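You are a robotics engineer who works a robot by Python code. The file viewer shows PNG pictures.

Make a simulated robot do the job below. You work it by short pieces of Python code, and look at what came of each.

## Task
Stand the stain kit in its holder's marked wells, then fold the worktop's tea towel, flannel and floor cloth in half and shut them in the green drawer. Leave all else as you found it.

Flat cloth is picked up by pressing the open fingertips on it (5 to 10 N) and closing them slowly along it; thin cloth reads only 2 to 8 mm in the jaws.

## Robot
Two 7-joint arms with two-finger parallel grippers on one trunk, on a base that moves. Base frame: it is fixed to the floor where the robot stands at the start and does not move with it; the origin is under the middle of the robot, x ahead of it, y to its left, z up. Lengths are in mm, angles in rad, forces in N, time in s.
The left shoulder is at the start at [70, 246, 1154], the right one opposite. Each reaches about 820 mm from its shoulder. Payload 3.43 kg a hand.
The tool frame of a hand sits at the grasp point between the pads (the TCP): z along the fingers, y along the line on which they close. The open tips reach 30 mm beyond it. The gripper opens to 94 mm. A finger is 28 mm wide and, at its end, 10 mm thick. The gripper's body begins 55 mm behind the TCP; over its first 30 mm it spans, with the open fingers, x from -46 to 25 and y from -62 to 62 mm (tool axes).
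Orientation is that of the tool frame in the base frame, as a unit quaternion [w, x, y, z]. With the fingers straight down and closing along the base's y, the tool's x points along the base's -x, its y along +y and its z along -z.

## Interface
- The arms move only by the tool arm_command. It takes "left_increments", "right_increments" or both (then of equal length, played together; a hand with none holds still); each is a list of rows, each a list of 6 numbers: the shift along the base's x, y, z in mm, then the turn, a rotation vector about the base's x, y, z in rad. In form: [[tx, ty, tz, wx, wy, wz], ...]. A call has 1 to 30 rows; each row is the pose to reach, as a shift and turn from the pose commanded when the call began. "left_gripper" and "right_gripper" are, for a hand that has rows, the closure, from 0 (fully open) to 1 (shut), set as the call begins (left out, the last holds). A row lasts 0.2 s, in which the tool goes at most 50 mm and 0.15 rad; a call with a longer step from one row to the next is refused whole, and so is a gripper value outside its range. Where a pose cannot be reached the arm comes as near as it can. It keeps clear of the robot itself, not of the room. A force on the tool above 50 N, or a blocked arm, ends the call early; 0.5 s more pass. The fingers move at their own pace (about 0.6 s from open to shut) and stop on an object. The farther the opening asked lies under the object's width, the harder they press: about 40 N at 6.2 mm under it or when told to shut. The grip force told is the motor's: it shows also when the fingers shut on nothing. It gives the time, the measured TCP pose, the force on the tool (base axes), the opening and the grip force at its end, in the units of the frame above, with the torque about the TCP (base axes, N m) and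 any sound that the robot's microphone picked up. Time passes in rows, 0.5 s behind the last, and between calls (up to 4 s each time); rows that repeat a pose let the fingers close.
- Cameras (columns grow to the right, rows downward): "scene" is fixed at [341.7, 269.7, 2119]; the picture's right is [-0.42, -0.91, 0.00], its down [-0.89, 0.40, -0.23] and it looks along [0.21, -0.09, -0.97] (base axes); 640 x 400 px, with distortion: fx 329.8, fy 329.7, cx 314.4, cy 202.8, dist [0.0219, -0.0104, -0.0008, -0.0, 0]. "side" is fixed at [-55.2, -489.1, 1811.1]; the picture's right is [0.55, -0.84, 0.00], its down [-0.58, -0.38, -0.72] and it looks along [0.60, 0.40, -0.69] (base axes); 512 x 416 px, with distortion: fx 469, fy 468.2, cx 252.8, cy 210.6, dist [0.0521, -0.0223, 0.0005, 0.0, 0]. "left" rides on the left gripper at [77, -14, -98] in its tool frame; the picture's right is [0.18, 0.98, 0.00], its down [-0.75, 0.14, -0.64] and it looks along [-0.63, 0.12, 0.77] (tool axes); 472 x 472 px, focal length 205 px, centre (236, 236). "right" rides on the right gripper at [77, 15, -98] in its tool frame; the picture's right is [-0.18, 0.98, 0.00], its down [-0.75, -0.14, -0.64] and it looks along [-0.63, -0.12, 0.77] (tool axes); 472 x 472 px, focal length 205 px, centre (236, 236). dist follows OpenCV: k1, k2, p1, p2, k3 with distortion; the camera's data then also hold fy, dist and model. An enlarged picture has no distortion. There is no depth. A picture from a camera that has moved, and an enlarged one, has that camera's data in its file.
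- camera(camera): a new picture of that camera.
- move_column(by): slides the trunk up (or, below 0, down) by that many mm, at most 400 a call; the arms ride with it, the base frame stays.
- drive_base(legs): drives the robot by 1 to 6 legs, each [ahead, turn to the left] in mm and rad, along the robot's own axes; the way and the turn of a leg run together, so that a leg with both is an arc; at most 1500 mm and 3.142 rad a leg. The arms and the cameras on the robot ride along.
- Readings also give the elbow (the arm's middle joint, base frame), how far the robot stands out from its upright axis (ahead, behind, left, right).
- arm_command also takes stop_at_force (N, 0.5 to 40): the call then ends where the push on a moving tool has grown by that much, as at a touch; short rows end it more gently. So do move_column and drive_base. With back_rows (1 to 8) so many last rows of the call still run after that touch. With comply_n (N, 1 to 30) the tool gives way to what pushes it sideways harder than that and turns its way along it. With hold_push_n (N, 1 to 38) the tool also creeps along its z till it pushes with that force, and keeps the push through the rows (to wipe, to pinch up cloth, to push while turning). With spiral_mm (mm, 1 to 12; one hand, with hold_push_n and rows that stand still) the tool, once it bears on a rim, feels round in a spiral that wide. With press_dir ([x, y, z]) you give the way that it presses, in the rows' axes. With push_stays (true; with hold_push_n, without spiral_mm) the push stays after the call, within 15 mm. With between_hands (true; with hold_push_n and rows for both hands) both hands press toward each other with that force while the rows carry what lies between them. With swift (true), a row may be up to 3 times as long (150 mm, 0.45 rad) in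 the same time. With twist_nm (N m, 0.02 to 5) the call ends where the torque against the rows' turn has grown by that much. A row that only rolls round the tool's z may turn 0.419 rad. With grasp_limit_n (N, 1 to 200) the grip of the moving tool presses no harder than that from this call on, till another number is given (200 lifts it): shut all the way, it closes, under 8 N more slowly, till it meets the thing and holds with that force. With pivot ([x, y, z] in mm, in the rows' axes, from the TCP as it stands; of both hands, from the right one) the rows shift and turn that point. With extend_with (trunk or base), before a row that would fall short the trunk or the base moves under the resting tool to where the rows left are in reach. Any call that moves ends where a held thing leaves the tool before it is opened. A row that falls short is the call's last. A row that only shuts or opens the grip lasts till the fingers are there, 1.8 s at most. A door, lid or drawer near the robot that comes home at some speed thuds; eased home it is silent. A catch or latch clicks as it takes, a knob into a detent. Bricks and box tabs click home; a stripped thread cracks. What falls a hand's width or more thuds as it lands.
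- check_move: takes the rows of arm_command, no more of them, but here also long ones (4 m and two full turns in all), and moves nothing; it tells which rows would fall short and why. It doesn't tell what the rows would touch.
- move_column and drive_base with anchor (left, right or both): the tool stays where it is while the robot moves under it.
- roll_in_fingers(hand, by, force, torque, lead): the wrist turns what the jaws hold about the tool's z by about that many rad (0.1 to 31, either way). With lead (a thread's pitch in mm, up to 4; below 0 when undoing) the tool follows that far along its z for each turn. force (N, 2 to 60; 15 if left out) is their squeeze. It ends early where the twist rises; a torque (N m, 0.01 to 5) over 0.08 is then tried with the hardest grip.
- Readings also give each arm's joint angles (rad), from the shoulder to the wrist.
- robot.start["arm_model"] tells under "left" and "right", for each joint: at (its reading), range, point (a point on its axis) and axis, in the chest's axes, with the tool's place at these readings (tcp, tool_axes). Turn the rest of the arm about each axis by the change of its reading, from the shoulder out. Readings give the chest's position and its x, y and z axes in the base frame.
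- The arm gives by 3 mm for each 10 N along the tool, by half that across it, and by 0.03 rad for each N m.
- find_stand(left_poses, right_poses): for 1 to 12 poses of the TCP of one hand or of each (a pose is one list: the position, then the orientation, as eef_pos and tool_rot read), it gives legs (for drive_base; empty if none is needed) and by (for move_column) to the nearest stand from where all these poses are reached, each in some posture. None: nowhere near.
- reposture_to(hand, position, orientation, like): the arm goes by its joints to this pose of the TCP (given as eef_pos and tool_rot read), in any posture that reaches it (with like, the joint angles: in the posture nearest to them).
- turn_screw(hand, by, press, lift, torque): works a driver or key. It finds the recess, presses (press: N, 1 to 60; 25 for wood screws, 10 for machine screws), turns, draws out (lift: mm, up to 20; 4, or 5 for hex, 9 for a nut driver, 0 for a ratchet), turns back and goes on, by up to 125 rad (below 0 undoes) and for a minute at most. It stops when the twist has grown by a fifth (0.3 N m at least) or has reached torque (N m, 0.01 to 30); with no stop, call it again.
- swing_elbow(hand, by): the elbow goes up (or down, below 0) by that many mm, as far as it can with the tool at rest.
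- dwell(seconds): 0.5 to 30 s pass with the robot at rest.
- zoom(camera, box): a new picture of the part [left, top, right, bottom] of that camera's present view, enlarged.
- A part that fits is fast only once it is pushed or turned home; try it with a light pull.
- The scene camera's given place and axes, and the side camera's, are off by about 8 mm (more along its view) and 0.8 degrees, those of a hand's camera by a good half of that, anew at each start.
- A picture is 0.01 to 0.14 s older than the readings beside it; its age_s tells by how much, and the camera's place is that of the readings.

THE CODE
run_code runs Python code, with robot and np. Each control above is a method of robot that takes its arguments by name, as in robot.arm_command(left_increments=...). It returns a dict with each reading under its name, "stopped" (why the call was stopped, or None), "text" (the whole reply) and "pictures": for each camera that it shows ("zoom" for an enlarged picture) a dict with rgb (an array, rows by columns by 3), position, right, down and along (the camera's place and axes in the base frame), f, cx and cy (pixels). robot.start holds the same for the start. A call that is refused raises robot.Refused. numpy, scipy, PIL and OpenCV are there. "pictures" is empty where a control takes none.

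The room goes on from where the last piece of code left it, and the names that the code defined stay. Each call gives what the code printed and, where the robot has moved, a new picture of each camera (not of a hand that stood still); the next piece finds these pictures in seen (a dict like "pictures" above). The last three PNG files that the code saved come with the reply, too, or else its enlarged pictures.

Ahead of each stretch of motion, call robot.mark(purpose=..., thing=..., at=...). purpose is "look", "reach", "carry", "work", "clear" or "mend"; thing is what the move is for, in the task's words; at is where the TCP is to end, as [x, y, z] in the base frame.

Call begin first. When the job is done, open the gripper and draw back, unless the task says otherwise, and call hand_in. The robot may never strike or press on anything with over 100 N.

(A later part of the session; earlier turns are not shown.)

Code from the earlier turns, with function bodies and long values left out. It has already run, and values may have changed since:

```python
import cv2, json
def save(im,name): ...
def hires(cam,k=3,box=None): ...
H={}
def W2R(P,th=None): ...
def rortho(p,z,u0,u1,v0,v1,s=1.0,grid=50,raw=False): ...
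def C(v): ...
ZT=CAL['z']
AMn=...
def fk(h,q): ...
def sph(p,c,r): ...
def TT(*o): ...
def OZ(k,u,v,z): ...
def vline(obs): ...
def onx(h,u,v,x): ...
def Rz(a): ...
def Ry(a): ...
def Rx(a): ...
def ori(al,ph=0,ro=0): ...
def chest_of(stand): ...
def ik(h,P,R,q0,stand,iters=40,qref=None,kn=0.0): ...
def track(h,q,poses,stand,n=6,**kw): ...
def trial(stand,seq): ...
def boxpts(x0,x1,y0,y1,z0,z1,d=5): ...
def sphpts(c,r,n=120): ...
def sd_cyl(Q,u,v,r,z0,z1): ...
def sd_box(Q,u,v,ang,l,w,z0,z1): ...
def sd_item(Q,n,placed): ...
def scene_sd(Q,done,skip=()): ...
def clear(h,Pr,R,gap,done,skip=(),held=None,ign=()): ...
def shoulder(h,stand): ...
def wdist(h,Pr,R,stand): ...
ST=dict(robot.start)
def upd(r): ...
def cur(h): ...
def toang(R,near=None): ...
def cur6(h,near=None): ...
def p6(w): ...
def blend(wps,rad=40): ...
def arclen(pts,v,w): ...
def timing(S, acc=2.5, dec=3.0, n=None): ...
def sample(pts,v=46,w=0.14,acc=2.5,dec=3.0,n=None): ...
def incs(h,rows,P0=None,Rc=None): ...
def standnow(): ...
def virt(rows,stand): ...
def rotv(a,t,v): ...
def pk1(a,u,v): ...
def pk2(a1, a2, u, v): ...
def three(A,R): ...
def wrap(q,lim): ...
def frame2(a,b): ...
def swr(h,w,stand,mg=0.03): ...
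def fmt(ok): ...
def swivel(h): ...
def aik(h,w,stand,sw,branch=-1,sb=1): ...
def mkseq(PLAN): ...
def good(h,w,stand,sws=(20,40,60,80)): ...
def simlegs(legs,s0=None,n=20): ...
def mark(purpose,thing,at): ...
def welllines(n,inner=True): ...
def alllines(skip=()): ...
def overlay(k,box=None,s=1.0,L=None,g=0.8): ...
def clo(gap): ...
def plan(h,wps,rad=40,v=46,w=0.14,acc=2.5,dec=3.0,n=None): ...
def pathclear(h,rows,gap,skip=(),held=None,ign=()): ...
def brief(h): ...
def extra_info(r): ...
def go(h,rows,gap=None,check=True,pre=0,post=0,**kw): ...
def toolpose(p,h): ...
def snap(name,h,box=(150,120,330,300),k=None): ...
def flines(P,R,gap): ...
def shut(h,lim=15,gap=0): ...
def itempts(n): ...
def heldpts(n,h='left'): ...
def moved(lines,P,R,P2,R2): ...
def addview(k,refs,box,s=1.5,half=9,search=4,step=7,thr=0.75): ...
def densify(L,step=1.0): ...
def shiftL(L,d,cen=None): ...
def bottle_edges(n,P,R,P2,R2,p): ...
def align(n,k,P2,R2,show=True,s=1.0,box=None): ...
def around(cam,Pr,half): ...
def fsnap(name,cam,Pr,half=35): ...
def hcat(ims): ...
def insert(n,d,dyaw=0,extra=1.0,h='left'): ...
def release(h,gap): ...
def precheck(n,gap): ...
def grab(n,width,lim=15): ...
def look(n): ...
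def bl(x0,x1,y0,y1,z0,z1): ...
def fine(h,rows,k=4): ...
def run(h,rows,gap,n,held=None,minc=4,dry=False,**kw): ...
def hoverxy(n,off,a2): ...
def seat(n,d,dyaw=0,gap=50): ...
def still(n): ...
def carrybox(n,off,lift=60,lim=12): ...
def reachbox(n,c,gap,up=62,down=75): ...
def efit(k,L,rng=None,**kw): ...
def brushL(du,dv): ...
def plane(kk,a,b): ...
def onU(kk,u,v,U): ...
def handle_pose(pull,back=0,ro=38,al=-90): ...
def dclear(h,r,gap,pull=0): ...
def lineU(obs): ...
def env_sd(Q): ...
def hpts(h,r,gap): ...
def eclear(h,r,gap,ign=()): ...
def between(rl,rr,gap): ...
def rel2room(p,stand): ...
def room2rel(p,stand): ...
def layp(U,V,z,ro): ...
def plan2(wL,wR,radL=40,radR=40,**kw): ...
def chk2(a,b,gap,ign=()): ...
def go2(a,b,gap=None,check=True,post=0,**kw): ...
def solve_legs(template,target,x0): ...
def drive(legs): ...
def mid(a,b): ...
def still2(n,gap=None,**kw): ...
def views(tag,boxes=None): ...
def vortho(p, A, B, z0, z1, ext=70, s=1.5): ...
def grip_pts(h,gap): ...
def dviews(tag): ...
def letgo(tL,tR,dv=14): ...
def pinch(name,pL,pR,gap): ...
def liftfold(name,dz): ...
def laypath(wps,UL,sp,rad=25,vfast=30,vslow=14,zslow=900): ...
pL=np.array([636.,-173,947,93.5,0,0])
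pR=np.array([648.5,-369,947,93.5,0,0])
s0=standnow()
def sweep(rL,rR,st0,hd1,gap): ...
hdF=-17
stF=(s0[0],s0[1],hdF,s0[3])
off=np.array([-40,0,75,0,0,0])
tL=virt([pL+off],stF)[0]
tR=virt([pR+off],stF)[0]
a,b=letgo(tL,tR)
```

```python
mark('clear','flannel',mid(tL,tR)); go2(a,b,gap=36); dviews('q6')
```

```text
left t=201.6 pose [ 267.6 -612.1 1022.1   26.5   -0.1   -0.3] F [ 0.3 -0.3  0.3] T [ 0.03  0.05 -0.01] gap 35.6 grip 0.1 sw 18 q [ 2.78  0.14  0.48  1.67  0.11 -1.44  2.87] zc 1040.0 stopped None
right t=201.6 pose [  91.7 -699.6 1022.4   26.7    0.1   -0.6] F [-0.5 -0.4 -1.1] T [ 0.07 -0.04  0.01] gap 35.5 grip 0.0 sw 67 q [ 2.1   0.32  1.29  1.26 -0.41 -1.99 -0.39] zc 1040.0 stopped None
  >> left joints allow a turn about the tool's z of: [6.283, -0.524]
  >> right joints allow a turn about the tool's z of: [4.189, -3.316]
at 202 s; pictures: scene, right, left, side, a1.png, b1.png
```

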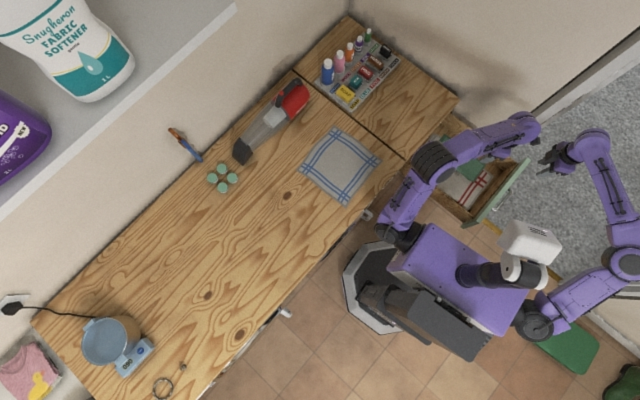

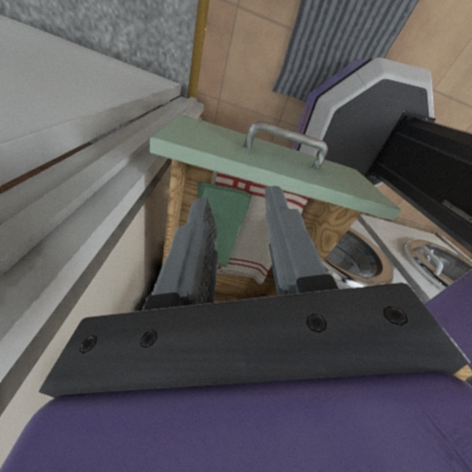

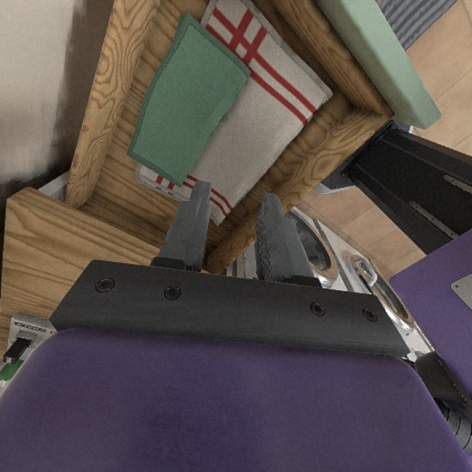

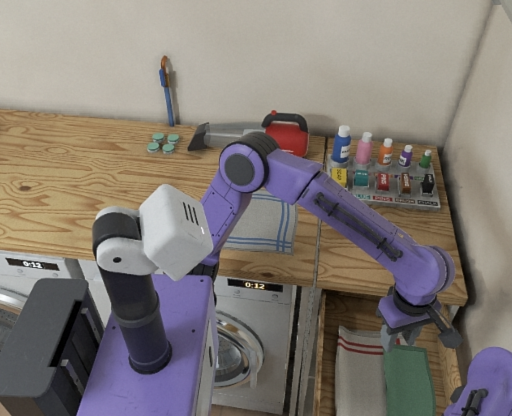

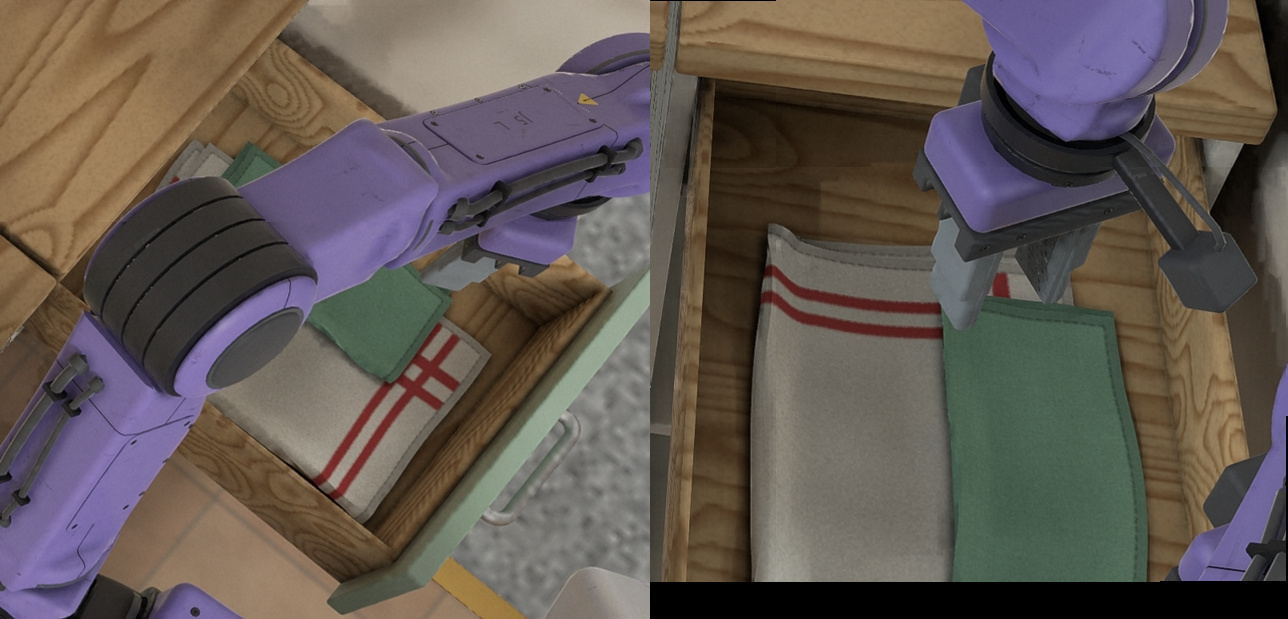

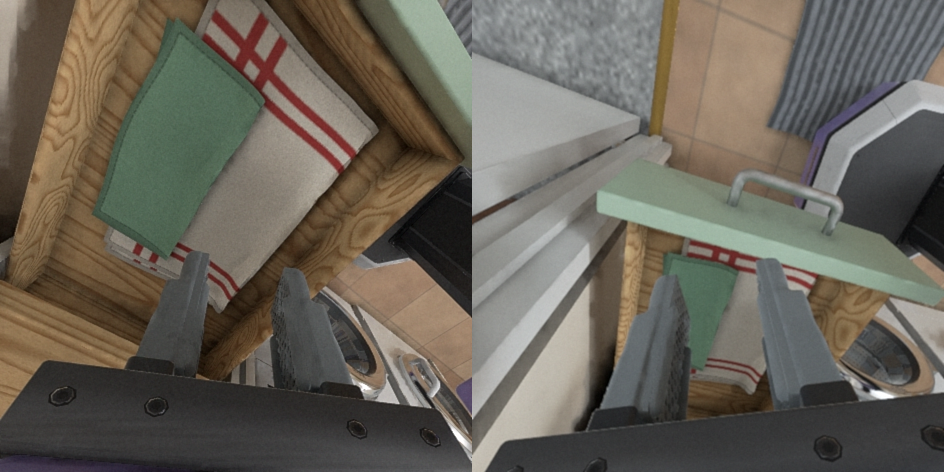

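```python
save(hcat([rortho(C('q6l'),750,110,500,-790,-470,s=1.8),rortho(C('q6s'),750,110,500,-790,-470,s=1.8)]),'a1.png')
# lay reach check
for hd in (-80,-84,-88):
    st=(s0[0],s0[1],hd,1040)
    for (V,z,t) in [(-635,1000,3),(-640,890,7),(-590,825,12),(-555,812,14)]:
        l=layp(398,V,z,t); r=l-[196,0,0,0,0,0]
        print(hd,V,z,'L',fmt(swr('left',l,st)),'R',fmt(swr('right',r,st)),eclear('left',l,3,['floor']),eclear('right',r,3,['floor']),eclear('left',l,36,['floor']),eclear('right',r,36,['floor']))
```

```text
-80 -635 1000 L -20..80,110..110 R 0..110 (80, 'top') (118, 'panel') (79, 'top') (117, 'panel')
-80 -640 890 L -20..100 R 0..130 (39, 'top') (64, 'inner') (39, 'top') (63, 'inner')
-80 -590 825 L -20..110 R 10..140 (18, 'top') (26, 'panel') (18, 'top') (26, 'panel')
-80 -555 812 L -20..100 R 10..130 (18, 'top') (12, 'panel') (18, 'top') (12, 'panel')
-84 -635 1000 L -20..80,110..110 R 0..110 (80, 'top') (118, 'panel') (79, 'top') (117, 'panel')
-84 -640 890 L -20..100 R 10..130 (39, 'top') (64, 'inner') (39, 'top') (63, 'inner')
-84 -590 825 L -20..100 R 10..140 (18, 'top') (26, 'panel') (18, 'top') (26, 'panel')
-84 -555 812 L -20..100 R 10..140 (18, 'top') (12, 'panel') (18, 'top') (12, 'panel')
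-88 -635 1000 L -20..80,110..110 R 10..110 (80, 'top') (118, 'panel') (79, 'top') (117, 'panel')
-88 -640 890 L -20..90 R 10..140 (39, 'top') (64, 'inner') (39, 'top') (63, 'inner')
-88 -590 825 L -20..100 R 20..150 (18, 'top') (26, 'panel') (18, 'top') (26, 'panel')
-88 -555 812 L -20..100 R 20..140 (18, 'top') (12, 'panel') (18, 'top') (12, 'panel')
at 202 s; pictures: a1.png
```

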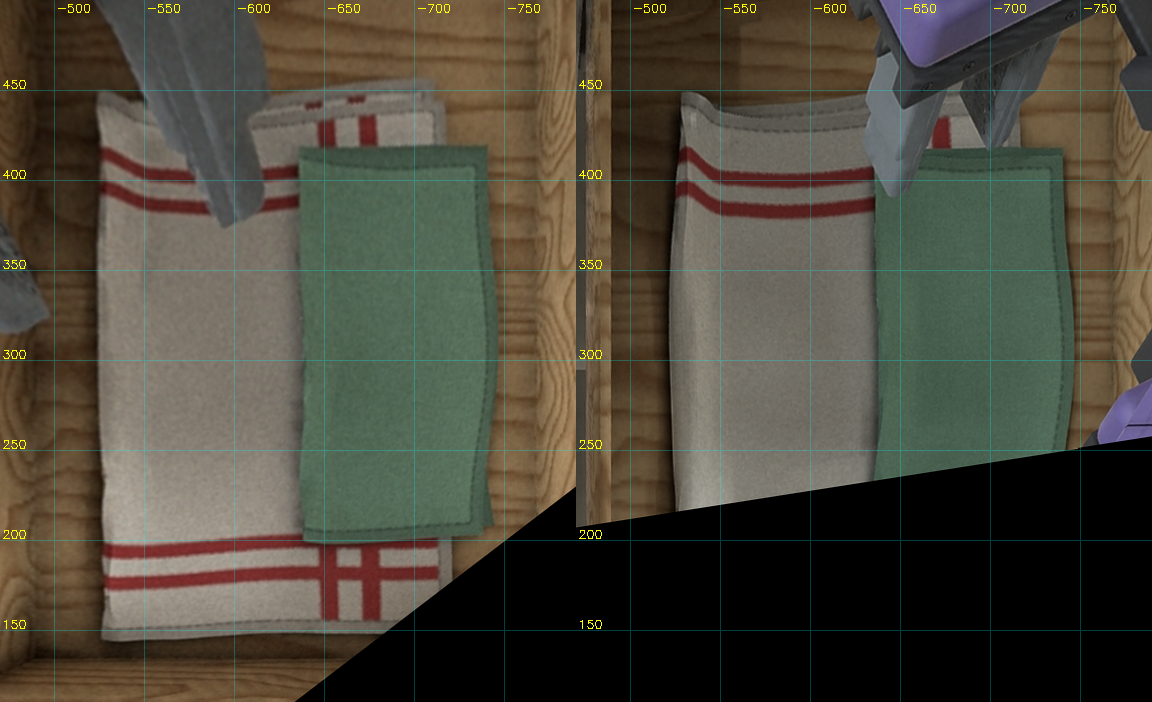

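```python
print({k:v for k,v in ST.items() if 'elbow' in k or 'out' in k or 'stand' in k})
s0=standnow()
for h in ('left','right'):
    k=[k for k in ST if 'elbow' in k and h in k][0]
    e=W2R(np.array(ST[k],float)); rel=room2rel(np.r_[e,0,0,0],s0); print(h,e.round(),rel.round(),np.hypot(*rel[:2]))
    print([rel2room(rel,(s0[0],s0[1],hd))[:2].round() for hd in (-70,-50,-35,-25,-17)])
```

```text
{'left_elbow': [486.0, -125.0, 1300.0], 'right_elbow': [43.0, -522.0, 1177.0], 'stands out': [600.0, 270.0, 340.0, 380.0], "left joints allow a turn about the tool's z of": [6.283, -0.524], "right joints allow a turn about the tool's z of": [4.189, -3.316]}
left [ 393. -313. 1300.] [ 198.  273. 1300.   84.    0.    0.] 337.02952392928427
[array([ 425., -237.]), array([ 437., -120.]), array([419., -34.]), array([395.,  19.]), array([369.,  59.])]
right [-174. -494. 1177.] [ 319. -309. 1177.   84.    0.    0.] 444.34952458622035
[array([ -81., -550.]), array([  69., -588.]), array([ 184., -581.]), array([ 259., -560.]), array([ 315., -534.])]
at 202 s; pictures: none, as the robot has not moved
```

```python
mark('reach','floor cloth',mid(pL+off,pR+off))
drive([[0.,float(np.radians(hdF-s0[2])*1.015)]])
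H['fc2']=hires('scene',6,[280,110,400,220])
save(views('fc2'),'b1.png')
def dots(im,pts,u1,v1,s,col=(255,0,0)):
    im=im.copy()
    for p in pts: cv2.circle(im,(int((v1-p[1])*s),int((u1-p[0])*s)),4,col,-1)
    return im
L=dict(robot.camera(camera='left')['pictures']['left'],cam='left'); Rr=dict(robot.camera(camera='right')['pictures']['right'],cam='right')
save(hcat([dots(rortho(C(p),ZT+3,470,820,-440,-100,s=1.4),[pL,pR],820,-100,1.4) for p in (L,Rr,'fc2')]),'a1.png')
```

```text
stand [ 100.5 -144.2  -16.  1040. ] None
left t=205.3 pose [ 596.7 -164.5 1022.3   94.4   -0.1   -0.2] F [ 0.1 -0.   0.2] T [ 0.    0.02 -0.01] gap 35.6 grip 0.1 sw 17 q [ 2.78  0.14  0.48  1.67  0.11 -1.44  2.87] zc 1040.0 stopped None
right t=205.3 pose [ 611.4 -360.4 1021.7   94.7    0.    -0.5] F [ 0.4  0.2 -0.3] T [-0.04  0.05  0.02] gap 35.5 grip 0.0 sw 67 q [ 2.1   0.32  1.28  1.26 -0.41 -1.98 -0.39] zc 1040.0 stopped None
at 205 s; pictures: scene, right, left, side, b1.png, a1.png
```

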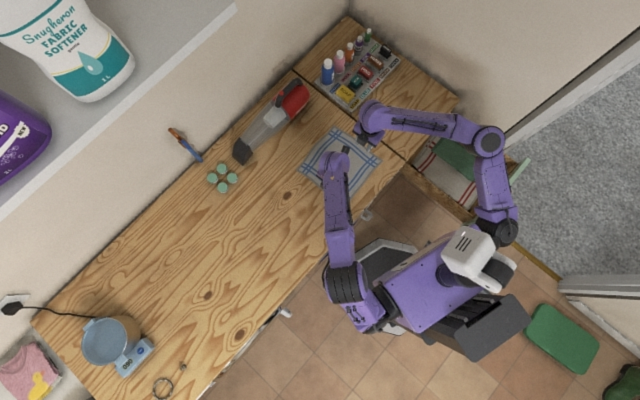

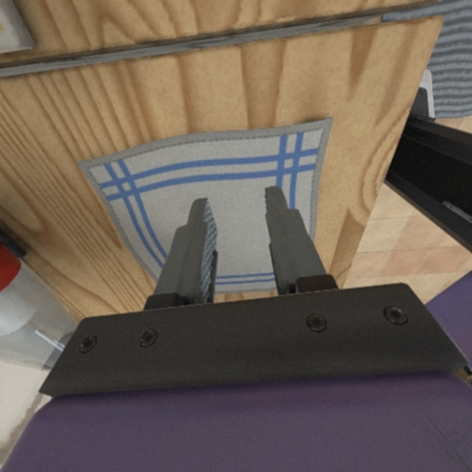

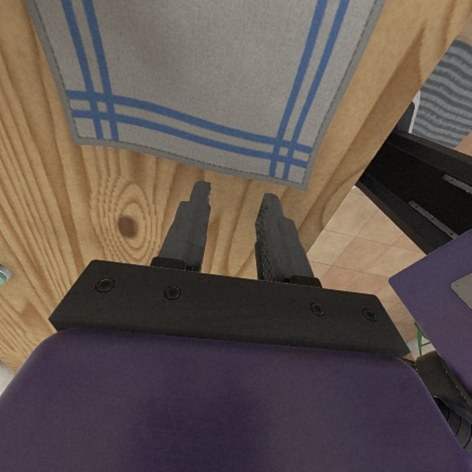

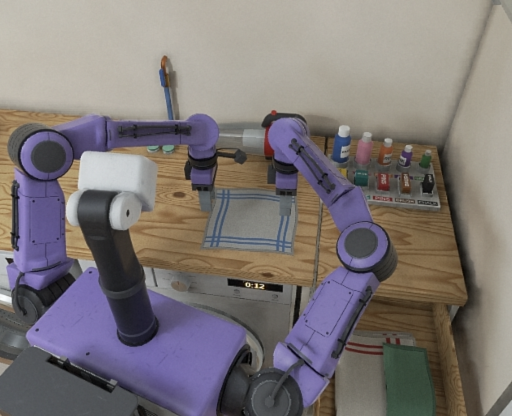

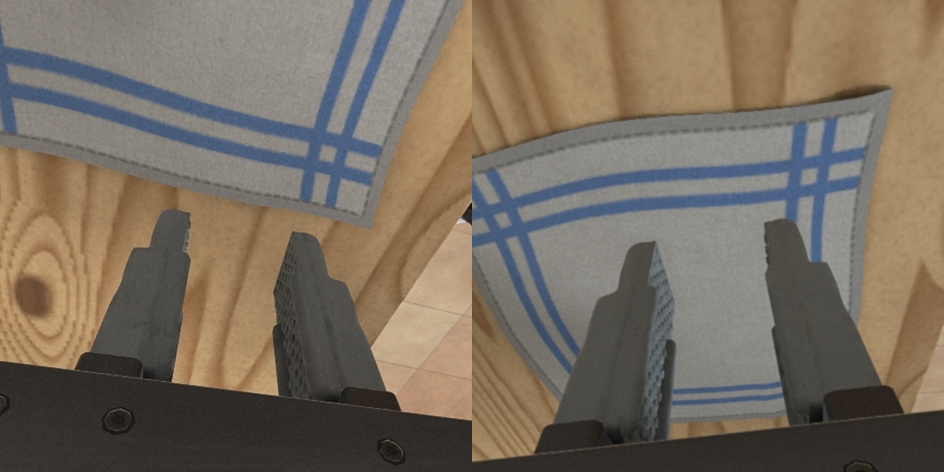

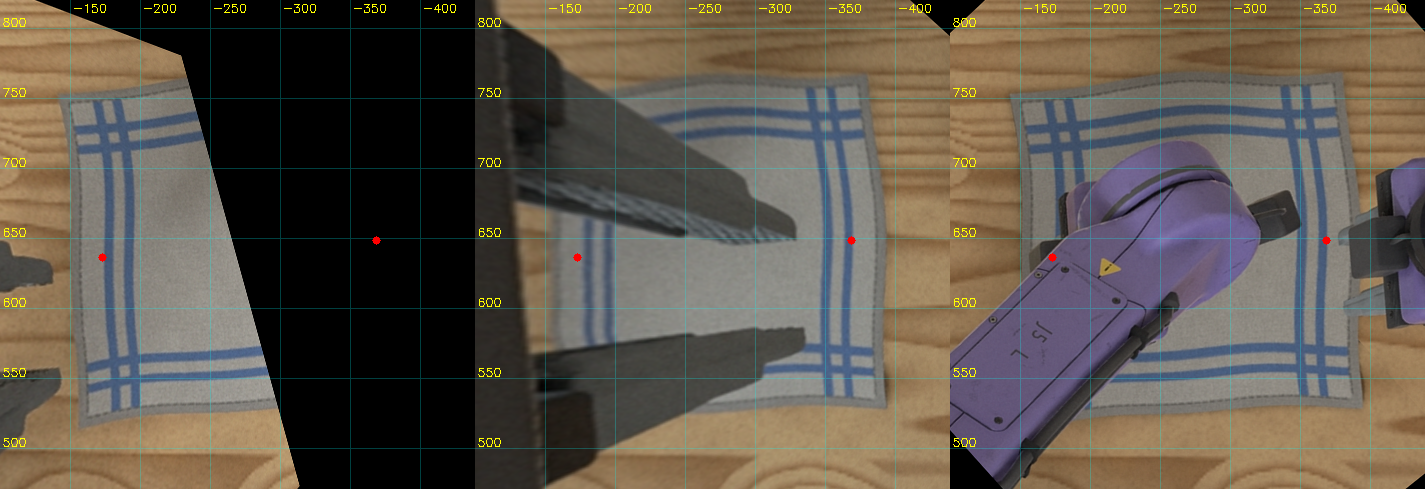

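```python
pL=np.array([637.,-173,947,93.5,0,0]); pR=np.array([649.,-368.5,947,93.5,0,0])
pinch('floor cloth',pL,pR,60)
save(views('fc3'),'b1.png')
```

```text
min left (191, 'kit') right (73, 'kit') between 38 rows 7
left t=207.0 pose [ 636.8 -173.6  946.9   93.2   -0.1    0.1] F [-0.  -0.3  0.2] T [0.02 0.03 0.  ] gap 59.6 grip 0.2 sw 18 q [ 2.57  0.1   0.44  1.59  0.   -1.28  2.77] zc 1039.4 stopped None
right t=207.0 pose [ 648.8 -369.4  947.2   93.6    0.1   -0.1] F [ 0.5  0.3 -0.2] T [-0.07  0.03  0.  ] gap 59.5 grip 0.0 sw 67 q [ 1.96  0.25  1.24  1.14 -0.55 -1.85 -0.51] zc 1039.4 stopped None
  >> left joints allow a turn about the tool's z of: [6.283, -0.524]
  >> right joints allow a turn about the tool's z of: [4.189, -3.142]
left t=208.3 pose [ 636.3 -173.2  941.5   93.2    0.1   -0.1] F [0.4 0.  6.9] T [ 0.04  0.08 -0.01] gap 59.6 grip 0.0 sw 18 q [ 2.56  0.09  0.44  1.59 -0.   -1.26  2.76] zc 1039.6 stopped None
right t=208.3 pose [ 648.4 -369.   941.6   93.6   -0.1   -0.2] F [2.1 0.5 8. ] T [-0.16  0.07  0.03] gap 59.4 grip 0.1 sw 67 q [ 1.95  0.25  1.23  1.14 -0.56 -1.83 -0.52] zc 1039.6 stopped None
  >> left_mean force: [0.48, -0.15, 3.33]
  >> right_mean force: [0.86, 0.74, 3.68]
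  >> left joints allow a turn about the tool's z of: [6.283, -0.524]
  >> right joints allow a turn about the tool's z of: [4.189, -3.142]
left t=211.9 pose [ 635.8 -173.3  941.5   93.5   -0.1   -0.1] F [-1.5 -0.6  6.9] T [ 0.05  0.07 -0.02] gap 2.5 grip 24.8 sw 18 q [ 2.56  0.09  0.44  1.59  0.   -1.26  2.76] zc 1039.4 stopped None
right t=211.9 pose [ 647.6 -368.7  941.7   93.5    0.1   -0.1] F [1.1 0.7 6.9] T [-0.08  0.05  0.02] gap 2.5 grip 24.4 sw 67 q [ 1.95  0.25  1.23  1.14 -0.56 -1.83 -0.52] zc 1039.4 stopped None
  >> left_mean force: [-0.75, -0.61, 7.13]
  >> right_mean force: [0.35, 0.71, 7.02]
  >> left joints allow a turn about the tool's z of: [6.283, -0.524]
  >> right joints allow a turn about the tool's z of: [4.189, -3.142]
at 212 s; pictures: scene, right, left, side, b1.png
```

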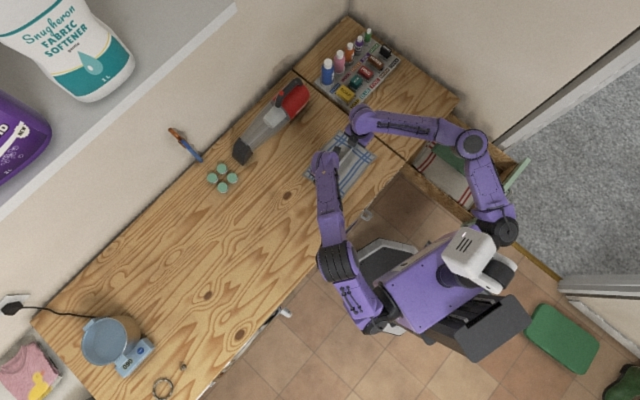

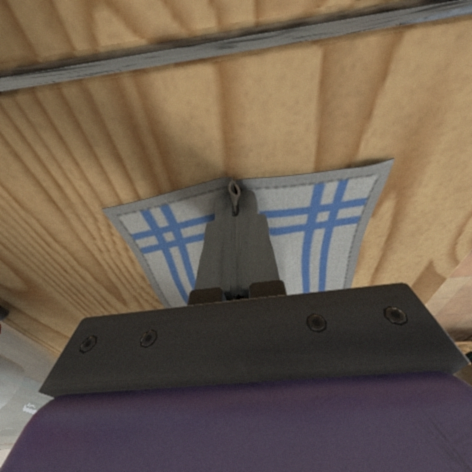

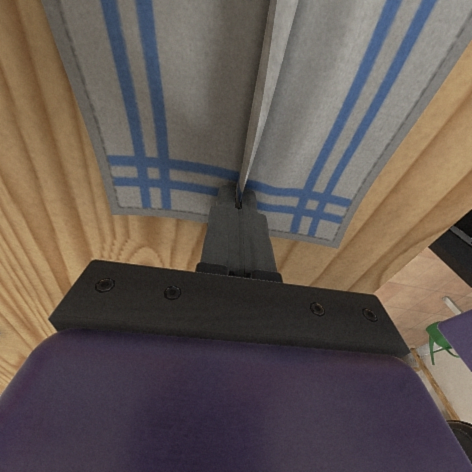

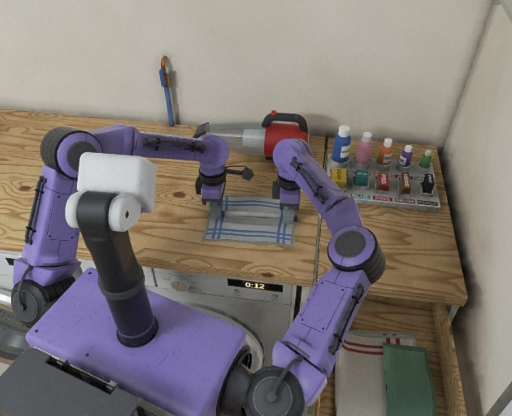

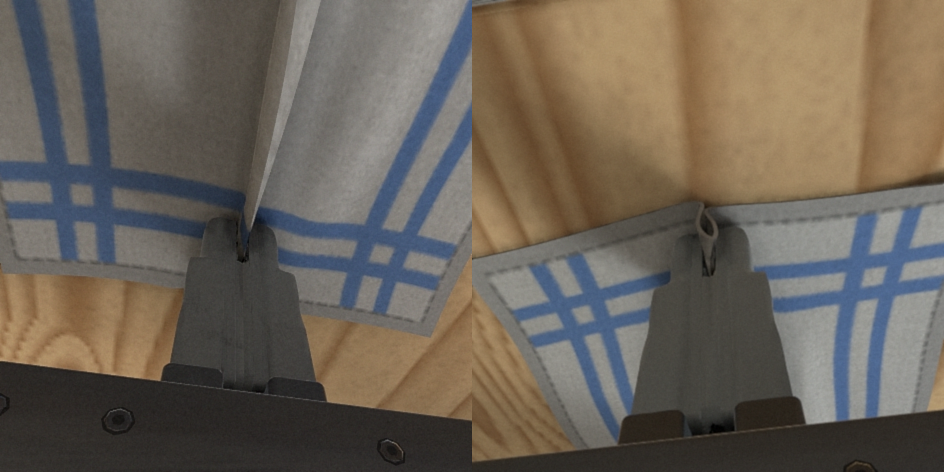

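```python
s0=standnow()
for zc in (1040,1100):
  for hd in (-60,-65,-70,-75,-80):
    st=(s0[0],s0[1],hd,zc); o=[]
    for (V,z,t) in [(-628,1062,0),(-632,885,7),(-543,812,14)]:
        l=layp(398,V,z,t); r=l-[196,0,0,0,0,0]
        o.append('L '+fmt(swr('left',l,st))+' R '+fmt(swr('right',r,st)))
    print(zc,hd,' | '.join(o),'|| bar',[fmt(swr('right',handle_pose(p,b),st)) for p,b in((360,70),(360,0),(180,0),(0,0),(0,70))])
for V in (-543,-527):
    l=layp(398,V,812,14); r=l-[196,0,0,0,0,0]
    print(V,{k:round(v) for k,v in env_sd(hpts('left',l,36)).items()},{k:round(v) for k,v in env_sd(hpts('right',r,36)).items()})
```

```text
1040 -60 L -10..90 R 10..100 | L 0..140 R -10..120 | L 0..150 R -10..120 || bar ['-30..0,100..120', '-30..40', '-20..120', '0..150', '-10..140']
1040 -65 L -10..90 R -10..100 | L -10..120 R -10..120 | L -10..140 R 0..120 || bar ['-30..20,100..100', '-30..80', '-10..130', '10..150', '0..150']
1040 -70 L -20..80 R -20..100 | L -10..110 R -10..120 | L -10..120 R 0..120 || bar ['-30..60,80..90', '-30..100', '-10..140', '10..150', '0..150']
1040 -75 L -20..80 R -10..100 | L -20..100 R 0..120 | L -10..110 R 10..130 || bar ['-20..100', '-20..110', '0..150', '20..150', '10..150']
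1040 -80 L -20..80,100..100 R -10..100 | L -20..100 R 0..130 | L -20..100 R 10..130 || bar ['-20..110', '-20..120', '0..150', '40..150', '20..150']
1100 -60 L 0..100 R -10..100 | L 0..150 R -10..130 | L 0..150 R 0..140 || bar ['-30..20,100..110', '-30..60', '-20..120', '0..150', '0..150']
1100 -65 L -10..90 R -20..110 | L 0..150 R -10..130 | L 0..140 R 0..140 || bar ['-30..40,90..90', '-30..80', '-10..130', '10..150', '0..150']
1100 -70 L -20..90 R -10..110 | L -10..140 R 0..130 | L -10..140 R 10..150 || bar ['-30..90', '-30..100', '-10..140', '20..150', '10..150']
1100 -75 L -20..80,110..110 R -10..110 | L -10..120 R 0..140 | L -10..130 R 10..150 || bar ['-30..100', '-20..110', '0..150', '30..150', '10..150']
1100 -80 L -20..80,110..110 R 0..110 | L -20..110 R 10..140 | L -20..120 R 20..150 || bar ['-20..110', '-20..120', '0..150', '50..150', '20..150']
-543 {'top': 18, 'panel': 171, 'near': 20, 'far': 195, 'inner': 177, 'floor': 38, 'bar': 239, 'wall': 249, 'kit': 293, 'vac': 462, 'jars': 653} {'top': 214, 'panel': 12, 'near': 20, 'far': 195, 'inner': 51, 'floor': 38, 'bar': 102, 'wall': 249, 'kit': 489, 'vac': 657, 'jars': 801}
-527 {'top': 18, 'panel': 171, 'near': 5, 'far': 211, 'inner': 177, 'floor': 38, 'bar': 242, 'wall': 265, 'kit': 293, 'vac': 460, 'jars': 642} {'top': 214, 'panel': 12, 'near': 5, 'far': 211, 'inner': 52, 'floor': 38, 'bar': 111, 'wall': 265, 'kit': 489, 'vac': 655, 'jars': 791}
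at 212 s; pictures: none, as the robot has not moved
```

```python
cL,cR=cur6('left',90),cur6('right',90)
sp=np.linalg.norm((cL-cR)[:2]); m0=(cL+cR)/2; al0=np.degrees(np.arctan2(*(cL-cR)[[1,0]])); print(sp,al0,m0)
hdL=-72; stL=(s0[0],s0[1],hdL,s0[3]); ZH=1062
mT=virt([np.array([398-sp/2,-625,ZH,0,0,0])],stL)[0]; print(mT)
m0p=np.r_[m0[:3],al0,0,0]
pts=blend([m0p,np.r_[m0[:2],ZH,al0,0,0],mT],[22])
def pair(M,sp):
    d=np.stack([np.cos(np.radians(M[:,3])),np.sin(np.radians(M[:,3]))],1)*sp/2
    a=M.copy(); b=M.copy(); a[:,:2]+=d; b[:,:2]-=d; return a,b
M=sample(pts,20,0.09,3,4); a,b=pair(M,sp)
print(M.round(0)); chk2(a,b,3,['top']); sweep(a[-1],b[-1],s0,hdL,3)
print(robot.check_move(left_increments=incs('left',a),right_increments=incs('right',b))['text'])
```

```text
195.68469536476277 93.44716834030217 [ 641.73 -271.01  941.6    93.48   -0.02   -0.08]
[ 610.14 -246.35 1062.     55.98    0.      0.  ]
[[ 642. -271.  945.   93.    0.    0.]
 [ 642. -271.  955.   93.    0.    0.]
 [ 642. -271.  972.   93.    0.    0.]
 [ 642. -271.  992.   93.    0.    0.]
 [ 642. -271. 1012.   93.    0.    0.]
 [ 642. -271. 1032.   93.    0.    0.]
 [ 641. -270. 1052.   92.    0.    0.]
 [ 636. -267. 1060.   87.    0.    0.]
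 [ 632. -263. 1062.   82.    0.    0.]
 [ 627. -260. 1062.   77.    0.    0.]
 [ 623. -256. 1062.   71.    0.    0.]
 [ 619. -253. 1062.   66.    0.    0.]
 [ 615. -250. 1062.   62.    0.    0.]
 [ 612. -248. 1062.   59.    0.    0.]
 [ 611. -247. 1062.   57.    0.    0.]
 [ 610. -246. 1062.   56.    0.    0.]]
min left (191, 'kit') right (74, 'kit') between 38 rows 16
sweep (117, 'kit') (124, 'top')
every row is in reach
at 212 s; pictures: scene, side
```

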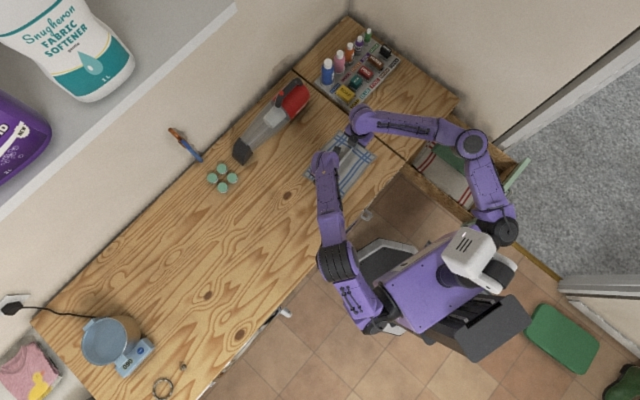

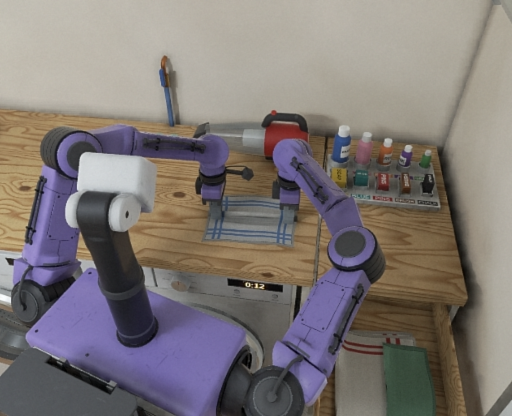

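```python
mark('work','floor cloth',mid(a[-1],b[-1])); go2(a,b)
H['f4s']=hires('side',4,[150,110,330,270]); H['f4']=hires('scene',5,[280,110,400,220])
save(hcat([H['f4']['rgb'],H['f4s']['rgb']]),'a1.png'); save(views('f4'),'b1.png')
save(vortho(C('f4s'),cur6('left',56),cur6('right',56),880,1100,s=2.5),'c1.png')
```

```text
left t=215.5 pose [ 665.8 -165.7 1058.3   55.9    0.2   -0.1] F [-0.3 -0.3 -0.2] T [-0.02 -0.03  0.01] gap 2.5 grip 24.5 sw 29 q [ 2.55  0.2   0.61  1.3   0.05 -1.73  2.3 ] zc 1040.9 stopped None
right t=215.5 pose [ 556.8 -327.4 1057.1   55.9   -0.4    0. ] F [ 0.4 -0.2 -0.5] T [0.06 0.05 0.04] gap 2.5 grip 25.1 sw 51 q [ 2.39  0.3   1.09  1.45 -0.19 -1.87  0.28] zc 1040.9 stopped None
  >> left joints allow a turn about the tool's z of: [6.283, -1.047]
  >> right joints allow a turn about the tool's z of: [3.491, -4.189]
at 216 s; pictures: scene, right, left, side, a1.png, b1.png, c1.png
```

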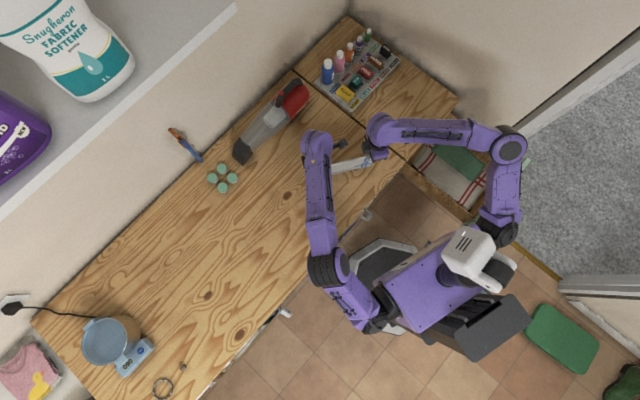

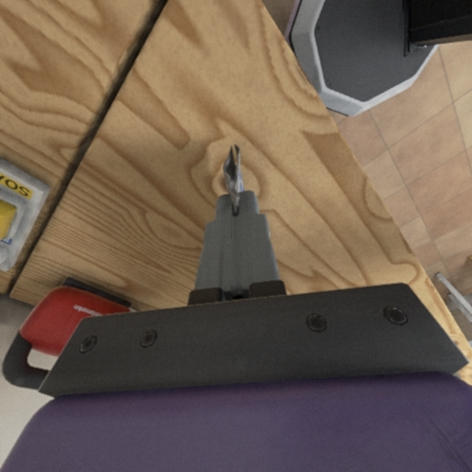

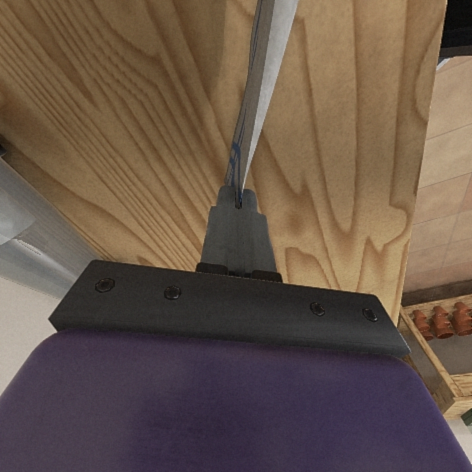

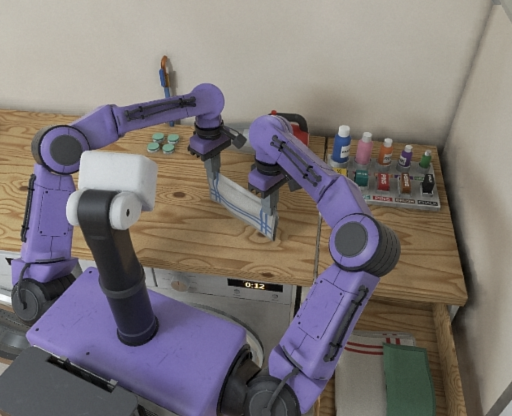

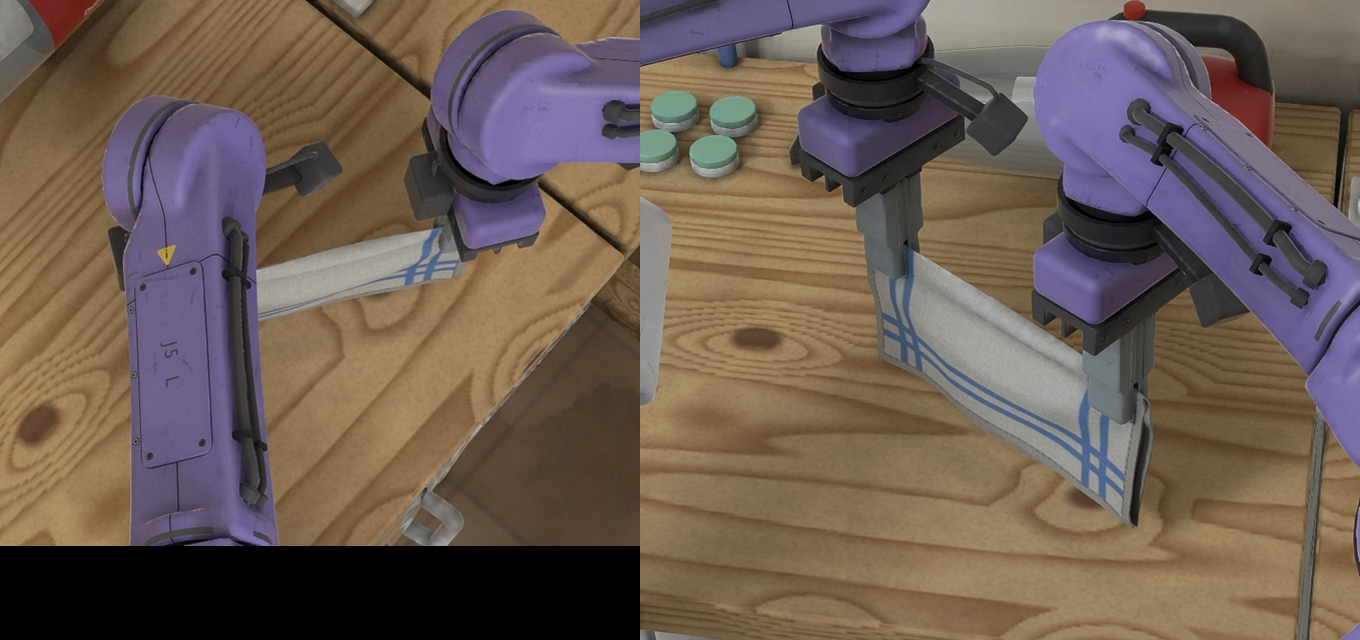

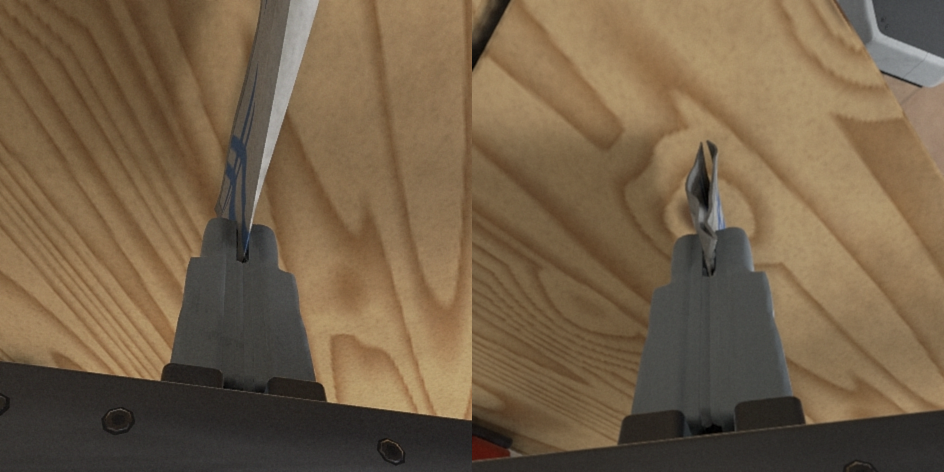

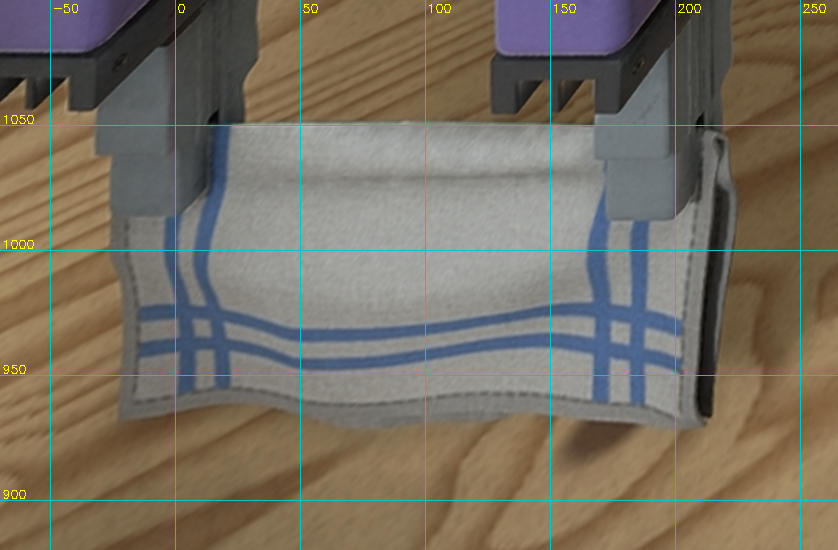

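```python
s0=standnow()
mark('carry','floor cloth',[398-sp/2,-625,1058])
drive([[0.,float(np.radians(hdL-s0[2])*1.0)]])
dviews('f5')
```

```text
stand [ 100.9 -144.4  -71.6 1040.9] None
left t=219.3 pose [ 403.  -622.4 1058.6    0.5    0.1   -0. ] F [-0.7 -0.5 -0.4] T [0.05 0.06 0.02] gap 2.5 grip 24.4 sw 29 q [ 2.55  0.2   0.6   1.3   0.06 -1.73  2.3 ] zc 1040.9 stopped None
right t=219.3 pose [ 207.8 -623.6 1057.1    0.5   -0.2   -0.2] F [ 0.7  0.  -0.6] T [ 0.   -0.03  0.04] gap 2.5 grip 24.4 sw 51 q [ 2.39  0.3   1.09  1.46 -0.2  -1.86  0.27] zc 1040.9 stopped None
at 220 s; pictures: scene, right, left, side, a1.png, b1.png
```

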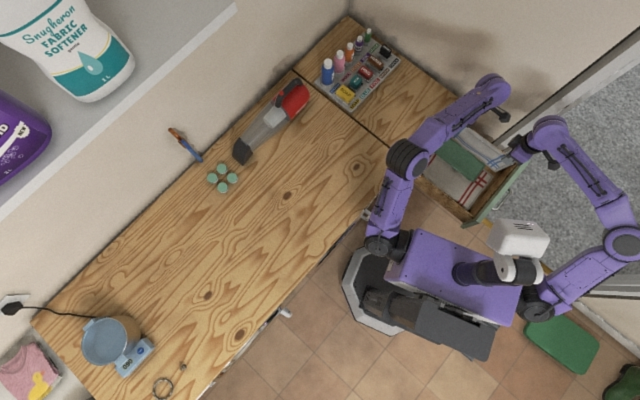

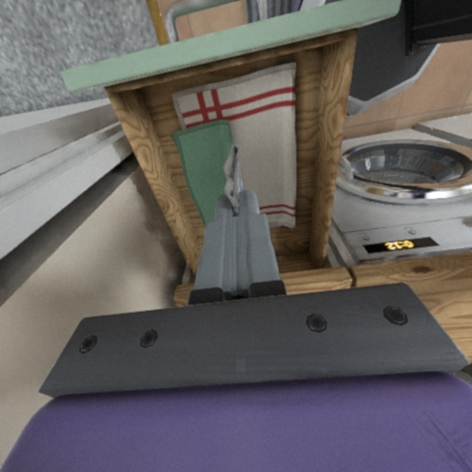

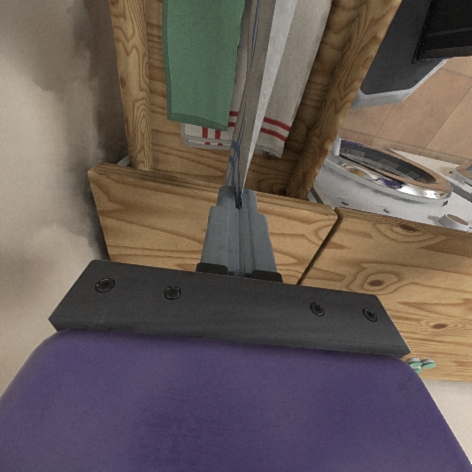

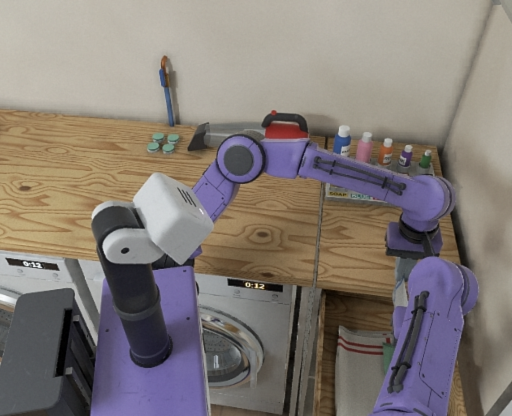

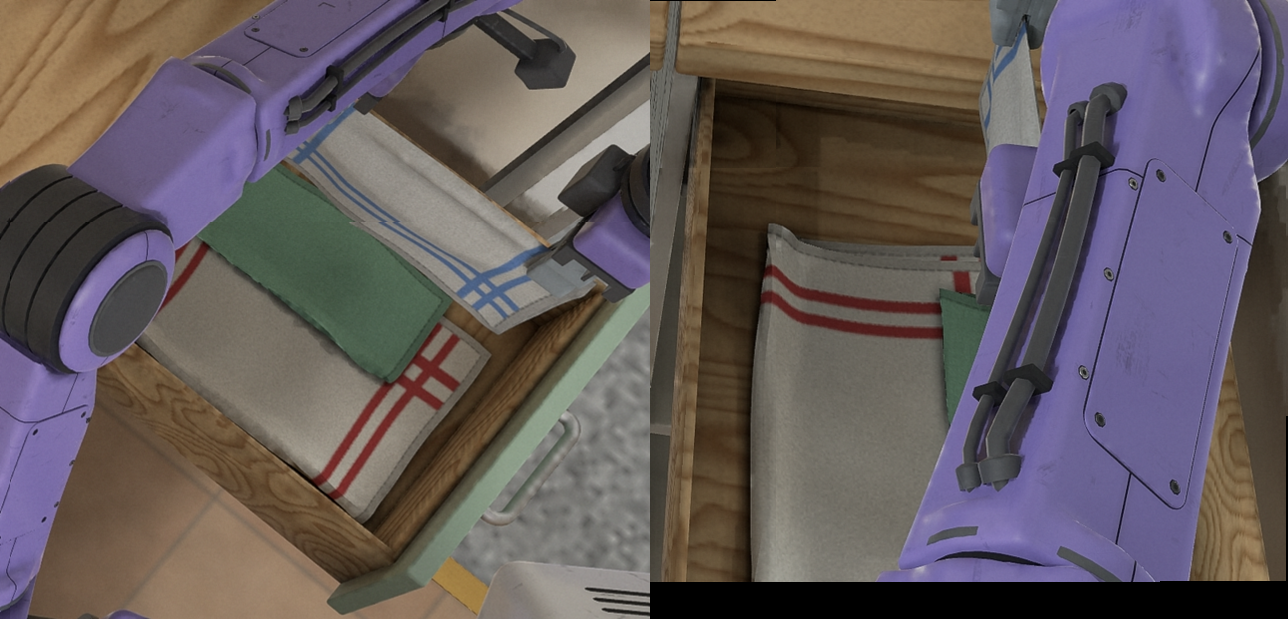

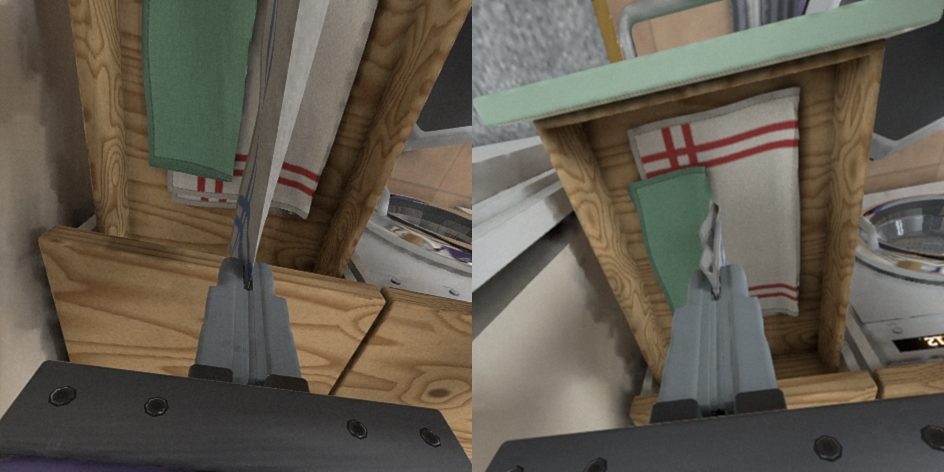

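```python
sp=np.linalg.norm((cur6('left',0)-cur6('right',0))[:2]); print(sp)
a,b=laypath([(-630,975,3),(-637,888,7),(-622,860,9),(-583,824,12),(-547,811,13)],399,sp,rad=[50,15,15,20],zslow=915)
chk2(a,b,3,['floor'])
for x,y in zip(a,b): print(x.round(0),y.round(0),eclear('left',x,3,['floor']),eclear('right',y,3,['floor']))
print(robot.check_move(left_increments=incs('left',a),right_increments=incs('right',b))['text'])
for f,dz in[(0,0),(0.3,0),(0.65,1),(0.9,5),(1.05,16),(1.15,36)]:
    d=np.array([0,14*f,dz,0,0,0]); print(eclear('left',a[-1]+d,36,['floor','top']),eclear('right',b[-1]+d,36,['floor','panel']))
```

```text
195.20740252357228
min left (17, 'top') right (12, 'panel') between 37 rows 19
[ 403. -623. 1054.    0.    0.   -0.] [ 208. -624. 1052.    0.   -0.   -0.] (125, 'top') (148, 'wall')
[ 402. -624. 1039.    0.    0.   -1.] [ 207. -625. 1038.    0.   -0.   -1.] (111, 'top') (149, 'wall')
[ 401. -626. 1014.    0.    0.   -2.] [ 206. -627. 1014.    0.   -0.   -2.] (90, 'top') (131, 'panel')
[ 400. -629.  985.    0.    0.   -3.] [ 205. -629.  985.    0.   -0.   -3.] (68, 'top') (107, 'panel')
[ 399. -631.  956.    0.    0.   -4.] [ 204. -632.  956.    0.   -0.   -4.] (53, 'top') (86, 'panel')
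[ 399. -633.  932.    0.    0.   -5.] [ 204. -634.  932.    0.   -0.   -5.] (50, 'top') (74, 'panel')
[ 399. -635.  912.    0.    0.   -6.] [ 204. -635.  912.    0.    0.   -6.] (48, 'top') (68, 'panel')
[ 399. -636.  897.    0.    0.   -7.] [ 204. -636.  897.    0.    0.   -7.] (44, 'top') (68, 'panel')
[ 399. -634.  883.    0.    0.   -7.] [ 204. -634.  883.    0.    0.   -7.] (32, 'top') (63, 'inner')
[ 399. -628.  871.    0.    0.   -8.] [ 204. -628.  871.    0.    0.   -8.] (22, 'top') (60, 'inner')
[ 399. -620.  860.    0.    0.   -9.] [ 204. -620.  860.    0.    0.   -9.] (17, 'top') (59, 'inner')
[ 399. -611.  850.    0.    0.  -10.] [ 204. -611.  850.    0.    0.  -10.] (17, 'top') (52, 'panel')
[ 399. -601.  840.    0.    0.  -11.] [ 204. -601.  840.    0.    0.  -11.] (17, 'top') (43, 'panel')
[ 399. -590.  831.    0.    0.  -11.] [ 204. -590.  831.    0.    0.  -11.] (17, 'top') (33, 'panel')
[ 399. -579.  824.    0.    0.  -12.] [ 204. -579.  824.    0.    0.  -12.] (17, 'top') (25, 'panel')
[ 399. -566.  818.    0.    0.  -12.] [ 204. -566.  818.    0.    0.  -12.] (17, 'top') (19, 'panel')
[ 399. -556.  814.    0.    0.  -13.] [ 204. -556.  814.    0.    0.  -13.] (17, 'top') (15, 'panel')
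[ 399. -549.  812.    0.    0.  -13.] [ 204. -549.  812.    0.    0.  -13.] (17, 'top') (12, 'panel')
[ 399. -547.  811.    0.    0.  -13.] [ 204. -547.  811.    0.    0.  -13.] (17, 'top') (12, 'panel')
every row is in reach
(23, 'near') (23, 'near')
(20, 'near') (20, 'near')
(15, 'near') (15, 'near')
(13, 'near') (13, 'near')
(13, 'near') (13, 'near')
(17, 'near') (17, 'near')
at 220 s; pictures: scene, side
```

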